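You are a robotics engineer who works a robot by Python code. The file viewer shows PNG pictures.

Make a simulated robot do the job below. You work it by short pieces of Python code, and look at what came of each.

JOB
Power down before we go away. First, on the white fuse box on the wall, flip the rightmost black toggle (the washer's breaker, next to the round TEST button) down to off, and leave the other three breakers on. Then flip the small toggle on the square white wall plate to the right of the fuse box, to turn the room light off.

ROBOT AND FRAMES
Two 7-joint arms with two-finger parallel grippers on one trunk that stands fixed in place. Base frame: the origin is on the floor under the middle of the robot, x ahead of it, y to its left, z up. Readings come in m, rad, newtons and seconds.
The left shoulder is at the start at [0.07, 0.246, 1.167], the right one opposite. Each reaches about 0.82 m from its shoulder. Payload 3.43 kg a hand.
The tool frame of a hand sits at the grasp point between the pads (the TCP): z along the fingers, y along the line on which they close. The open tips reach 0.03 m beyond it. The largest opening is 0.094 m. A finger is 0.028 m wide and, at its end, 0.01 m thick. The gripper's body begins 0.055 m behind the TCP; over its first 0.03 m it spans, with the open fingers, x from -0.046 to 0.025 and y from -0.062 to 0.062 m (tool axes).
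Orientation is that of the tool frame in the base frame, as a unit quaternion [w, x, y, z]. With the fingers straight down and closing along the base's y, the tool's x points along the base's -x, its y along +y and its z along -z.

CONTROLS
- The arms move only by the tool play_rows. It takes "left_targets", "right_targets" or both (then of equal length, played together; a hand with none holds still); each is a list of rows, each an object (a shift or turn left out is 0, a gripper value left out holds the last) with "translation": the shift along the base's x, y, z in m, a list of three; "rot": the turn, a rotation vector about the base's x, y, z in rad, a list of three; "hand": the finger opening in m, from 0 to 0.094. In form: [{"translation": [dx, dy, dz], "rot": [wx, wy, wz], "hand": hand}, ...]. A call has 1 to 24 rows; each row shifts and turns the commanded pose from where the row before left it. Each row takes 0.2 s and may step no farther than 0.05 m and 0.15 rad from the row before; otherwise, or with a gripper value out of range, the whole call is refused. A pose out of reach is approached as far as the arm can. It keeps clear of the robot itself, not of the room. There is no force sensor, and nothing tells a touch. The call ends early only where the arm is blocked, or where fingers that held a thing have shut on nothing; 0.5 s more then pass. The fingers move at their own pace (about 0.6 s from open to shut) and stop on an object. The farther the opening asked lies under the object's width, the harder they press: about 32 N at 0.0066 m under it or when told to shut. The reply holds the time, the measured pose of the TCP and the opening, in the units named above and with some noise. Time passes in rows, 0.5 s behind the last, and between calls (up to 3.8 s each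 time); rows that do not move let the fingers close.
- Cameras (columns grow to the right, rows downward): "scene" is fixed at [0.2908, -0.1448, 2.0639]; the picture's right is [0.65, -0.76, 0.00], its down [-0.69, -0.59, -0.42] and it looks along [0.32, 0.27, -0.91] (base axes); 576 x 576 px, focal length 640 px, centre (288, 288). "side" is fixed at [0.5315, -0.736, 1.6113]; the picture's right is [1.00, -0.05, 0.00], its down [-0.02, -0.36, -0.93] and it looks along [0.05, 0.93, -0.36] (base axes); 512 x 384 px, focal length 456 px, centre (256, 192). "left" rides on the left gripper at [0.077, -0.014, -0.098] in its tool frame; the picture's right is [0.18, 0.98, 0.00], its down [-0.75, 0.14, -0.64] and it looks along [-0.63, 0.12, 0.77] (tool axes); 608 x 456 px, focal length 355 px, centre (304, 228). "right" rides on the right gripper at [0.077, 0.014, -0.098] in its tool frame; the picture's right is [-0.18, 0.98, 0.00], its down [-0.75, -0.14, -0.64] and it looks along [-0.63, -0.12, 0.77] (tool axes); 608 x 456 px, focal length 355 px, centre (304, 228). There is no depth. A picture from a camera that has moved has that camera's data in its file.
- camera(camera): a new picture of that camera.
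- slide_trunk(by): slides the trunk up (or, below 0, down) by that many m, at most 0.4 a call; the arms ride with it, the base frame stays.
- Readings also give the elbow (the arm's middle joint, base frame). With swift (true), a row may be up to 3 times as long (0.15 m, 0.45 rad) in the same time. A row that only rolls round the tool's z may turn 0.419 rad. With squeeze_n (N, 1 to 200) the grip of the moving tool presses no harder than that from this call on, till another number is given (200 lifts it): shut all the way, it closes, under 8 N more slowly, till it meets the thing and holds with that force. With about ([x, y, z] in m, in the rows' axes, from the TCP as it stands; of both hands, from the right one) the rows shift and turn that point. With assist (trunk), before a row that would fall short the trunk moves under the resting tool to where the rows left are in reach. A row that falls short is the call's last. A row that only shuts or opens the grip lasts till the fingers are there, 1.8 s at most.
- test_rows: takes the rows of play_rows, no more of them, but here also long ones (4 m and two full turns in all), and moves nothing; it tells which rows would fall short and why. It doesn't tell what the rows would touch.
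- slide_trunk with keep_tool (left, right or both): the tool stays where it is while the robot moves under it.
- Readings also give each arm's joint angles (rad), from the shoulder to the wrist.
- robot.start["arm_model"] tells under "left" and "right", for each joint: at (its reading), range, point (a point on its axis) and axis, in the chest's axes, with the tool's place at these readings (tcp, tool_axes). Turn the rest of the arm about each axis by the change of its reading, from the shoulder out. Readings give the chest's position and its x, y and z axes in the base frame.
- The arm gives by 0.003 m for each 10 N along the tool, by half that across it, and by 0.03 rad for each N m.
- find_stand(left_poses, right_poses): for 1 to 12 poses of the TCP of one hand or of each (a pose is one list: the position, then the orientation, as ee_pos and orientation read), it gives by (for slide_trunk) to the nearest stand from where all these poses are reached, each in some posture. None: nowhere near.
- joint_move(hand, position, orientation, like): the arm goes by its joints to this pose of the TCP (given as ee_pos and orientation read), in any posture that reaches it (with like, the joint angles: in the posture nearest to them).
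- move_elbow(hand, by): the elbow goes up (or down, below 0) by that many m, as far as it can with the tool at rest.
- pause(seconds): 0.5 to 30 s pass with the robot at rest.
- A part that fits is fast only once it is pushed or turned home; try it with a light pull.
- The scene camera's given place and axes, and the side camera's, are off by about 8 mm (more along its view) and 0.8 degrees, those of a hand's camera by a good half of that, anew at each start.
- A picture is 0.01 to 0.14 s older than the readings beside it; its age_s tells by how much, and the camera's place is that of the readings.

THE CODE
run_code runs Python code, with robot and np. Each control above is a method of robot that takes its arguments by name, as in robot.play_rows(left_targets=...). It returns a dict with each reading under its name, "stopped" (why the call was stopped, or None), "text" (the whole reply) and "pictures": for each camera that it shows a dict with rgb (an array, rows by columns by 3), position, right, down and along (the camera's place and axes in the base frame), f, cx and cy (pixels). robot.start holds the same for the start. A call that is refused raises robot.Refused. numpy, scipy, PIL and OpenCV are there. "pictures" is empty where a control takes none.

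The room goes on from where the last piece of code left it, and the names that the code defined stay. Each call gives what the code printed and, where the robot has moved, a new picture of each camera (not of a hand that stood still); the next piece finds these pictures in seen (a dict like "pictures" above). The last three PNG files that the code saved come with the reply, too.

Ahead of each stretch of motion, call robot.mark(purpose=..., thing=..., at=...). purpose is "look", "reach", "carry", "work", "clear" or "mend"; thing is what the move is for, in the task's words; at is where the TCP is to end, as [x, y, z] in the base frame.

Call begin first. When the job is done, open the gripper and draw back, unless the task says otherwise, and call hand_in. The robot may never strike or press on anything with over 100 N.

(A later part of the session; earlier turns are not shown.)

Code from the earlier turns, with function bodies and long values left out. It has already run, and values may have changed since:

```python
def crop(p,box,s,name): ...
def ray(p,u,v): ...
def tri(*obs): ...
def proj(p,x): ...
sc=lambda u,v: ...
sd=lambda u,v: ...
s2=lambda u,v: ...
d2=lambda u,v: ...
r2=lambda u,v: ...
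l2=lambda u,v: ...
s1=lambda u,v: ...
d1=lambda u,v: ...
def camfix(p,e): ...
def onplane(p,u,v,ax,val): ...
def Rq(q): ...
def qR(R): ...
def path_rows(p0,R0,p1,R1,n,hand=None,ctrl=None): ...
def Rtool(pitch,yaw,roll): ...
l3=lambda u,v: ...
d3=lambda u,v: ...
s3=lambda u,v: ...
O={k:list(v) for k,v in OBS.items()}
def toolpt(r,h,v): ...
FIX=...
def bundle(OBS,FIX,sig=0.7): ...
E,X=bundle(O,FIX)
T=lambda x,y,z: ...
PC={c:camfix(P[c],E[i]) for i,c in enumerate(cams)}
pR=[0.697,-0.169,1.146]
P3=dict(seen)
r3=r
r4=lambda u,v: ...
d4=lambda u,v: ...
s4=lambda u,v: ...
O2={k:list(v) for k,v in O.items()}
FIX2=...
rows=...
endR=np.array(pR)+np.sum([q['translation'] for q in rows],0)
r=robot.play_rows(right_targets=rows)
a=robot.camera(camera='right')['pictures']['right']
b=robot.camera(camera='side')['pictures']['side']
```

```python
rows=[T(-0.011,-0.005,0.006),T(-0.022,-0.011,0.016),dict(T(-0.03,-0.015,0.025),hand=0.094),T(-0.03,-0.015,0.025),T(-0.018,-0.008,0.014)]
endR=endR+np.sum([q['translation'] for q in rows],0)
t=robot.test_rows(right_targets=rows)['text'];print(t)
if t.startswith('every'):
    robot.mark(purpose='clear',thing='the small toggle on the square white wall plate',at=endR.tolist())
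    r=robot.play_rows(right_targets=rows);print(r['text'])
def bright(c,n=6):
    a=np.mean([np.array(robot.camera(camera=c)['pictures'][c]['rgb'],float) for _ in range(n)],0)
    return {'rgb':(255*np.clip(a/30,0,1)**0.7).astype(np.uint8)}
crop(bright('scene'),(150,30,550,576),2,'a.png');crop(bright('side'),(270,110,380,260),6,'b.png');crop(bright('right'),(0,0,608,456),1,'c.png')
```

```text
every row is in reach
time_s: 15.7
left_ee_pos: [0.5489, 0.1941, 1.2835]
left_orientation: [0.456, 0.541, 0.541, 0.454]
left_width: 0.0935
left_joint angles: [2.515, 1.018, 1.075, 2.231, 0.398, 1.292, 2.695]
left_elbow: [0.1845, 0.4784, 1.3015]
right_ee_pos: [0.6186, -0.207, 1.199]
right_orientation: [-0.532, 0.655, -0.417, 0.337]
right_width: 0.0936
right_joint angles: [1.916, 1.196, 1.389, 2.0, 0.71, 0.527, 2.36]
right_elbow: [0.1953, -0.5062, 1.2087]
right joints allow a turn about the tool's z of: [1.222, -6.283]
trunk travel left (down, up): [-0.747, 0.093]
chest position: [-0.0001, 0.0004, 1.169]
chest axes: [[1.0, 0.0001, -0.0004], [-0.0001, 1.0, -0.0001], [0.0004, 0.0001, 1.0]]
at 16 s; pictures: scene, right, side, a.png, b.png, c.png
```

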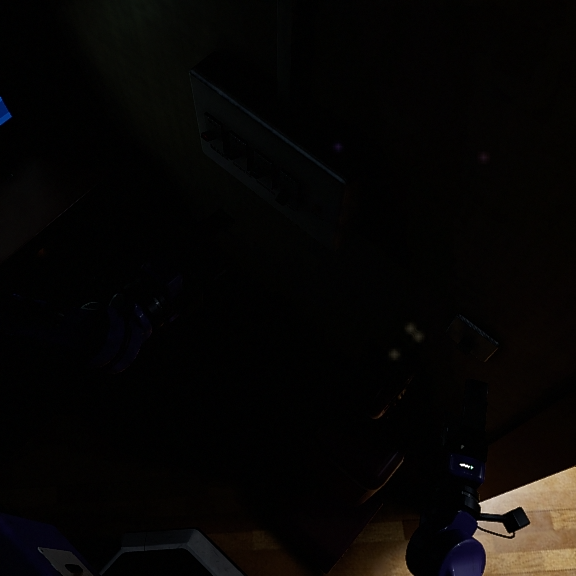

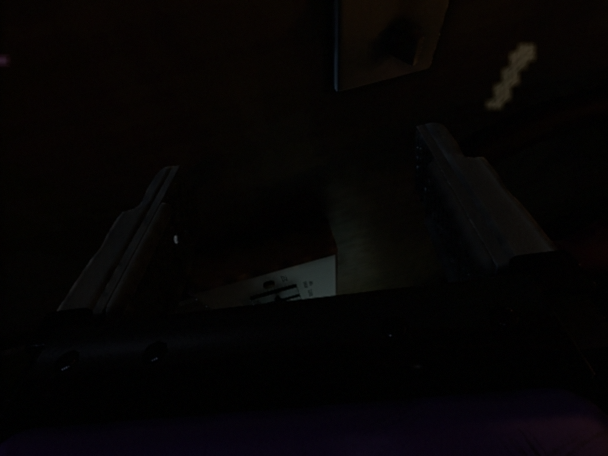

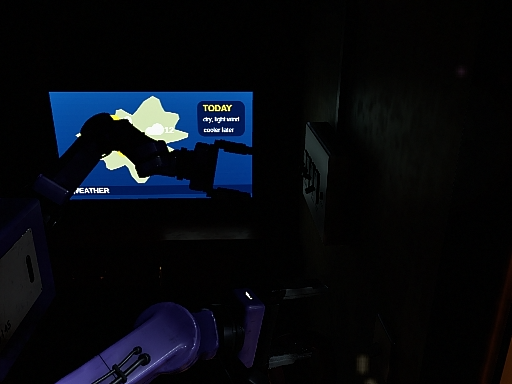

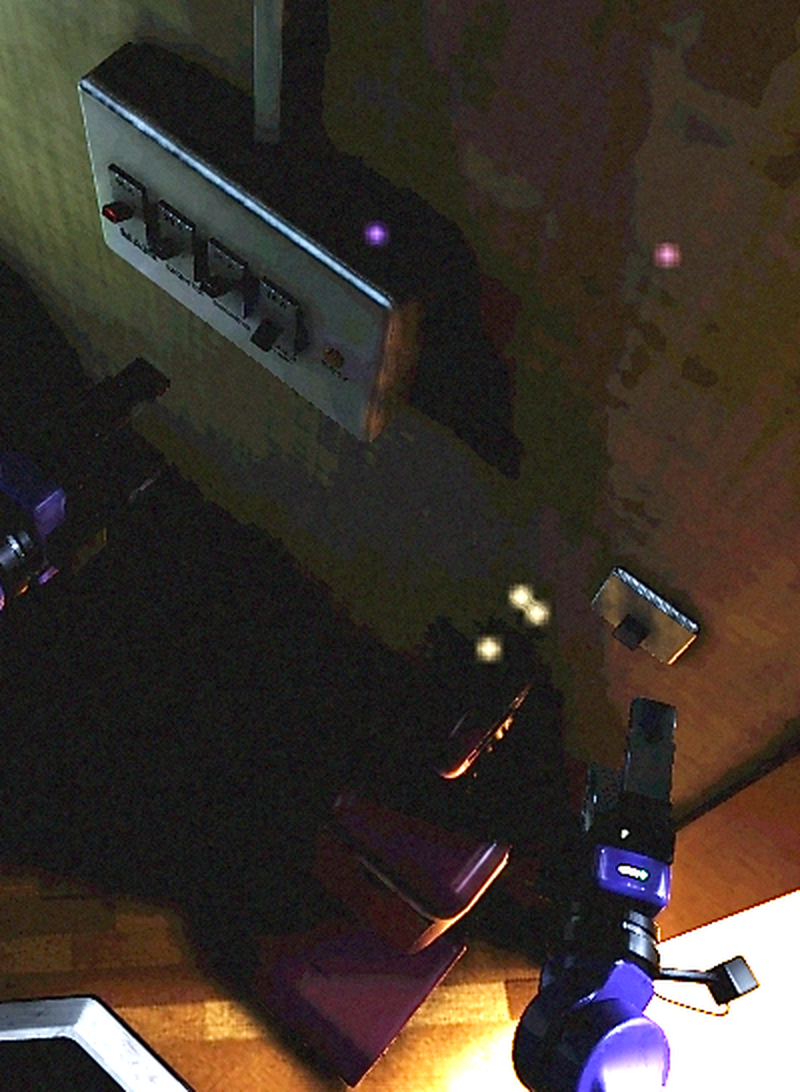

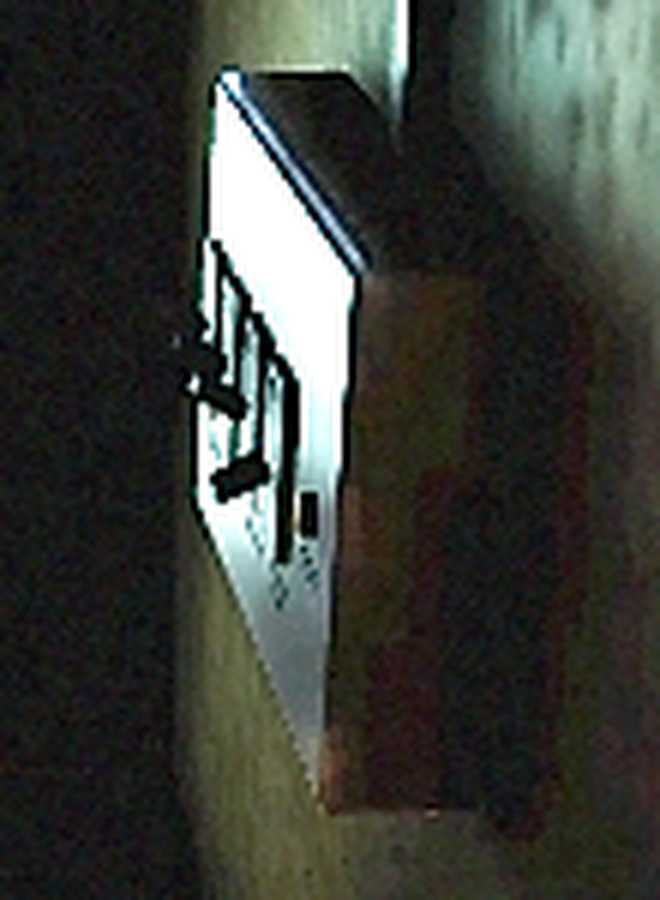

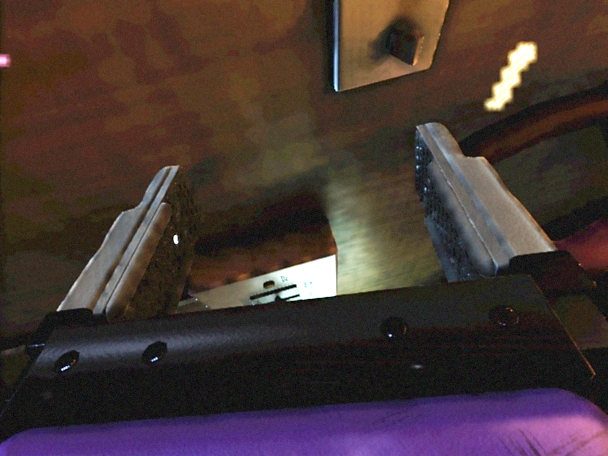

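Request:
hand_in()

```text
Handed in.
```

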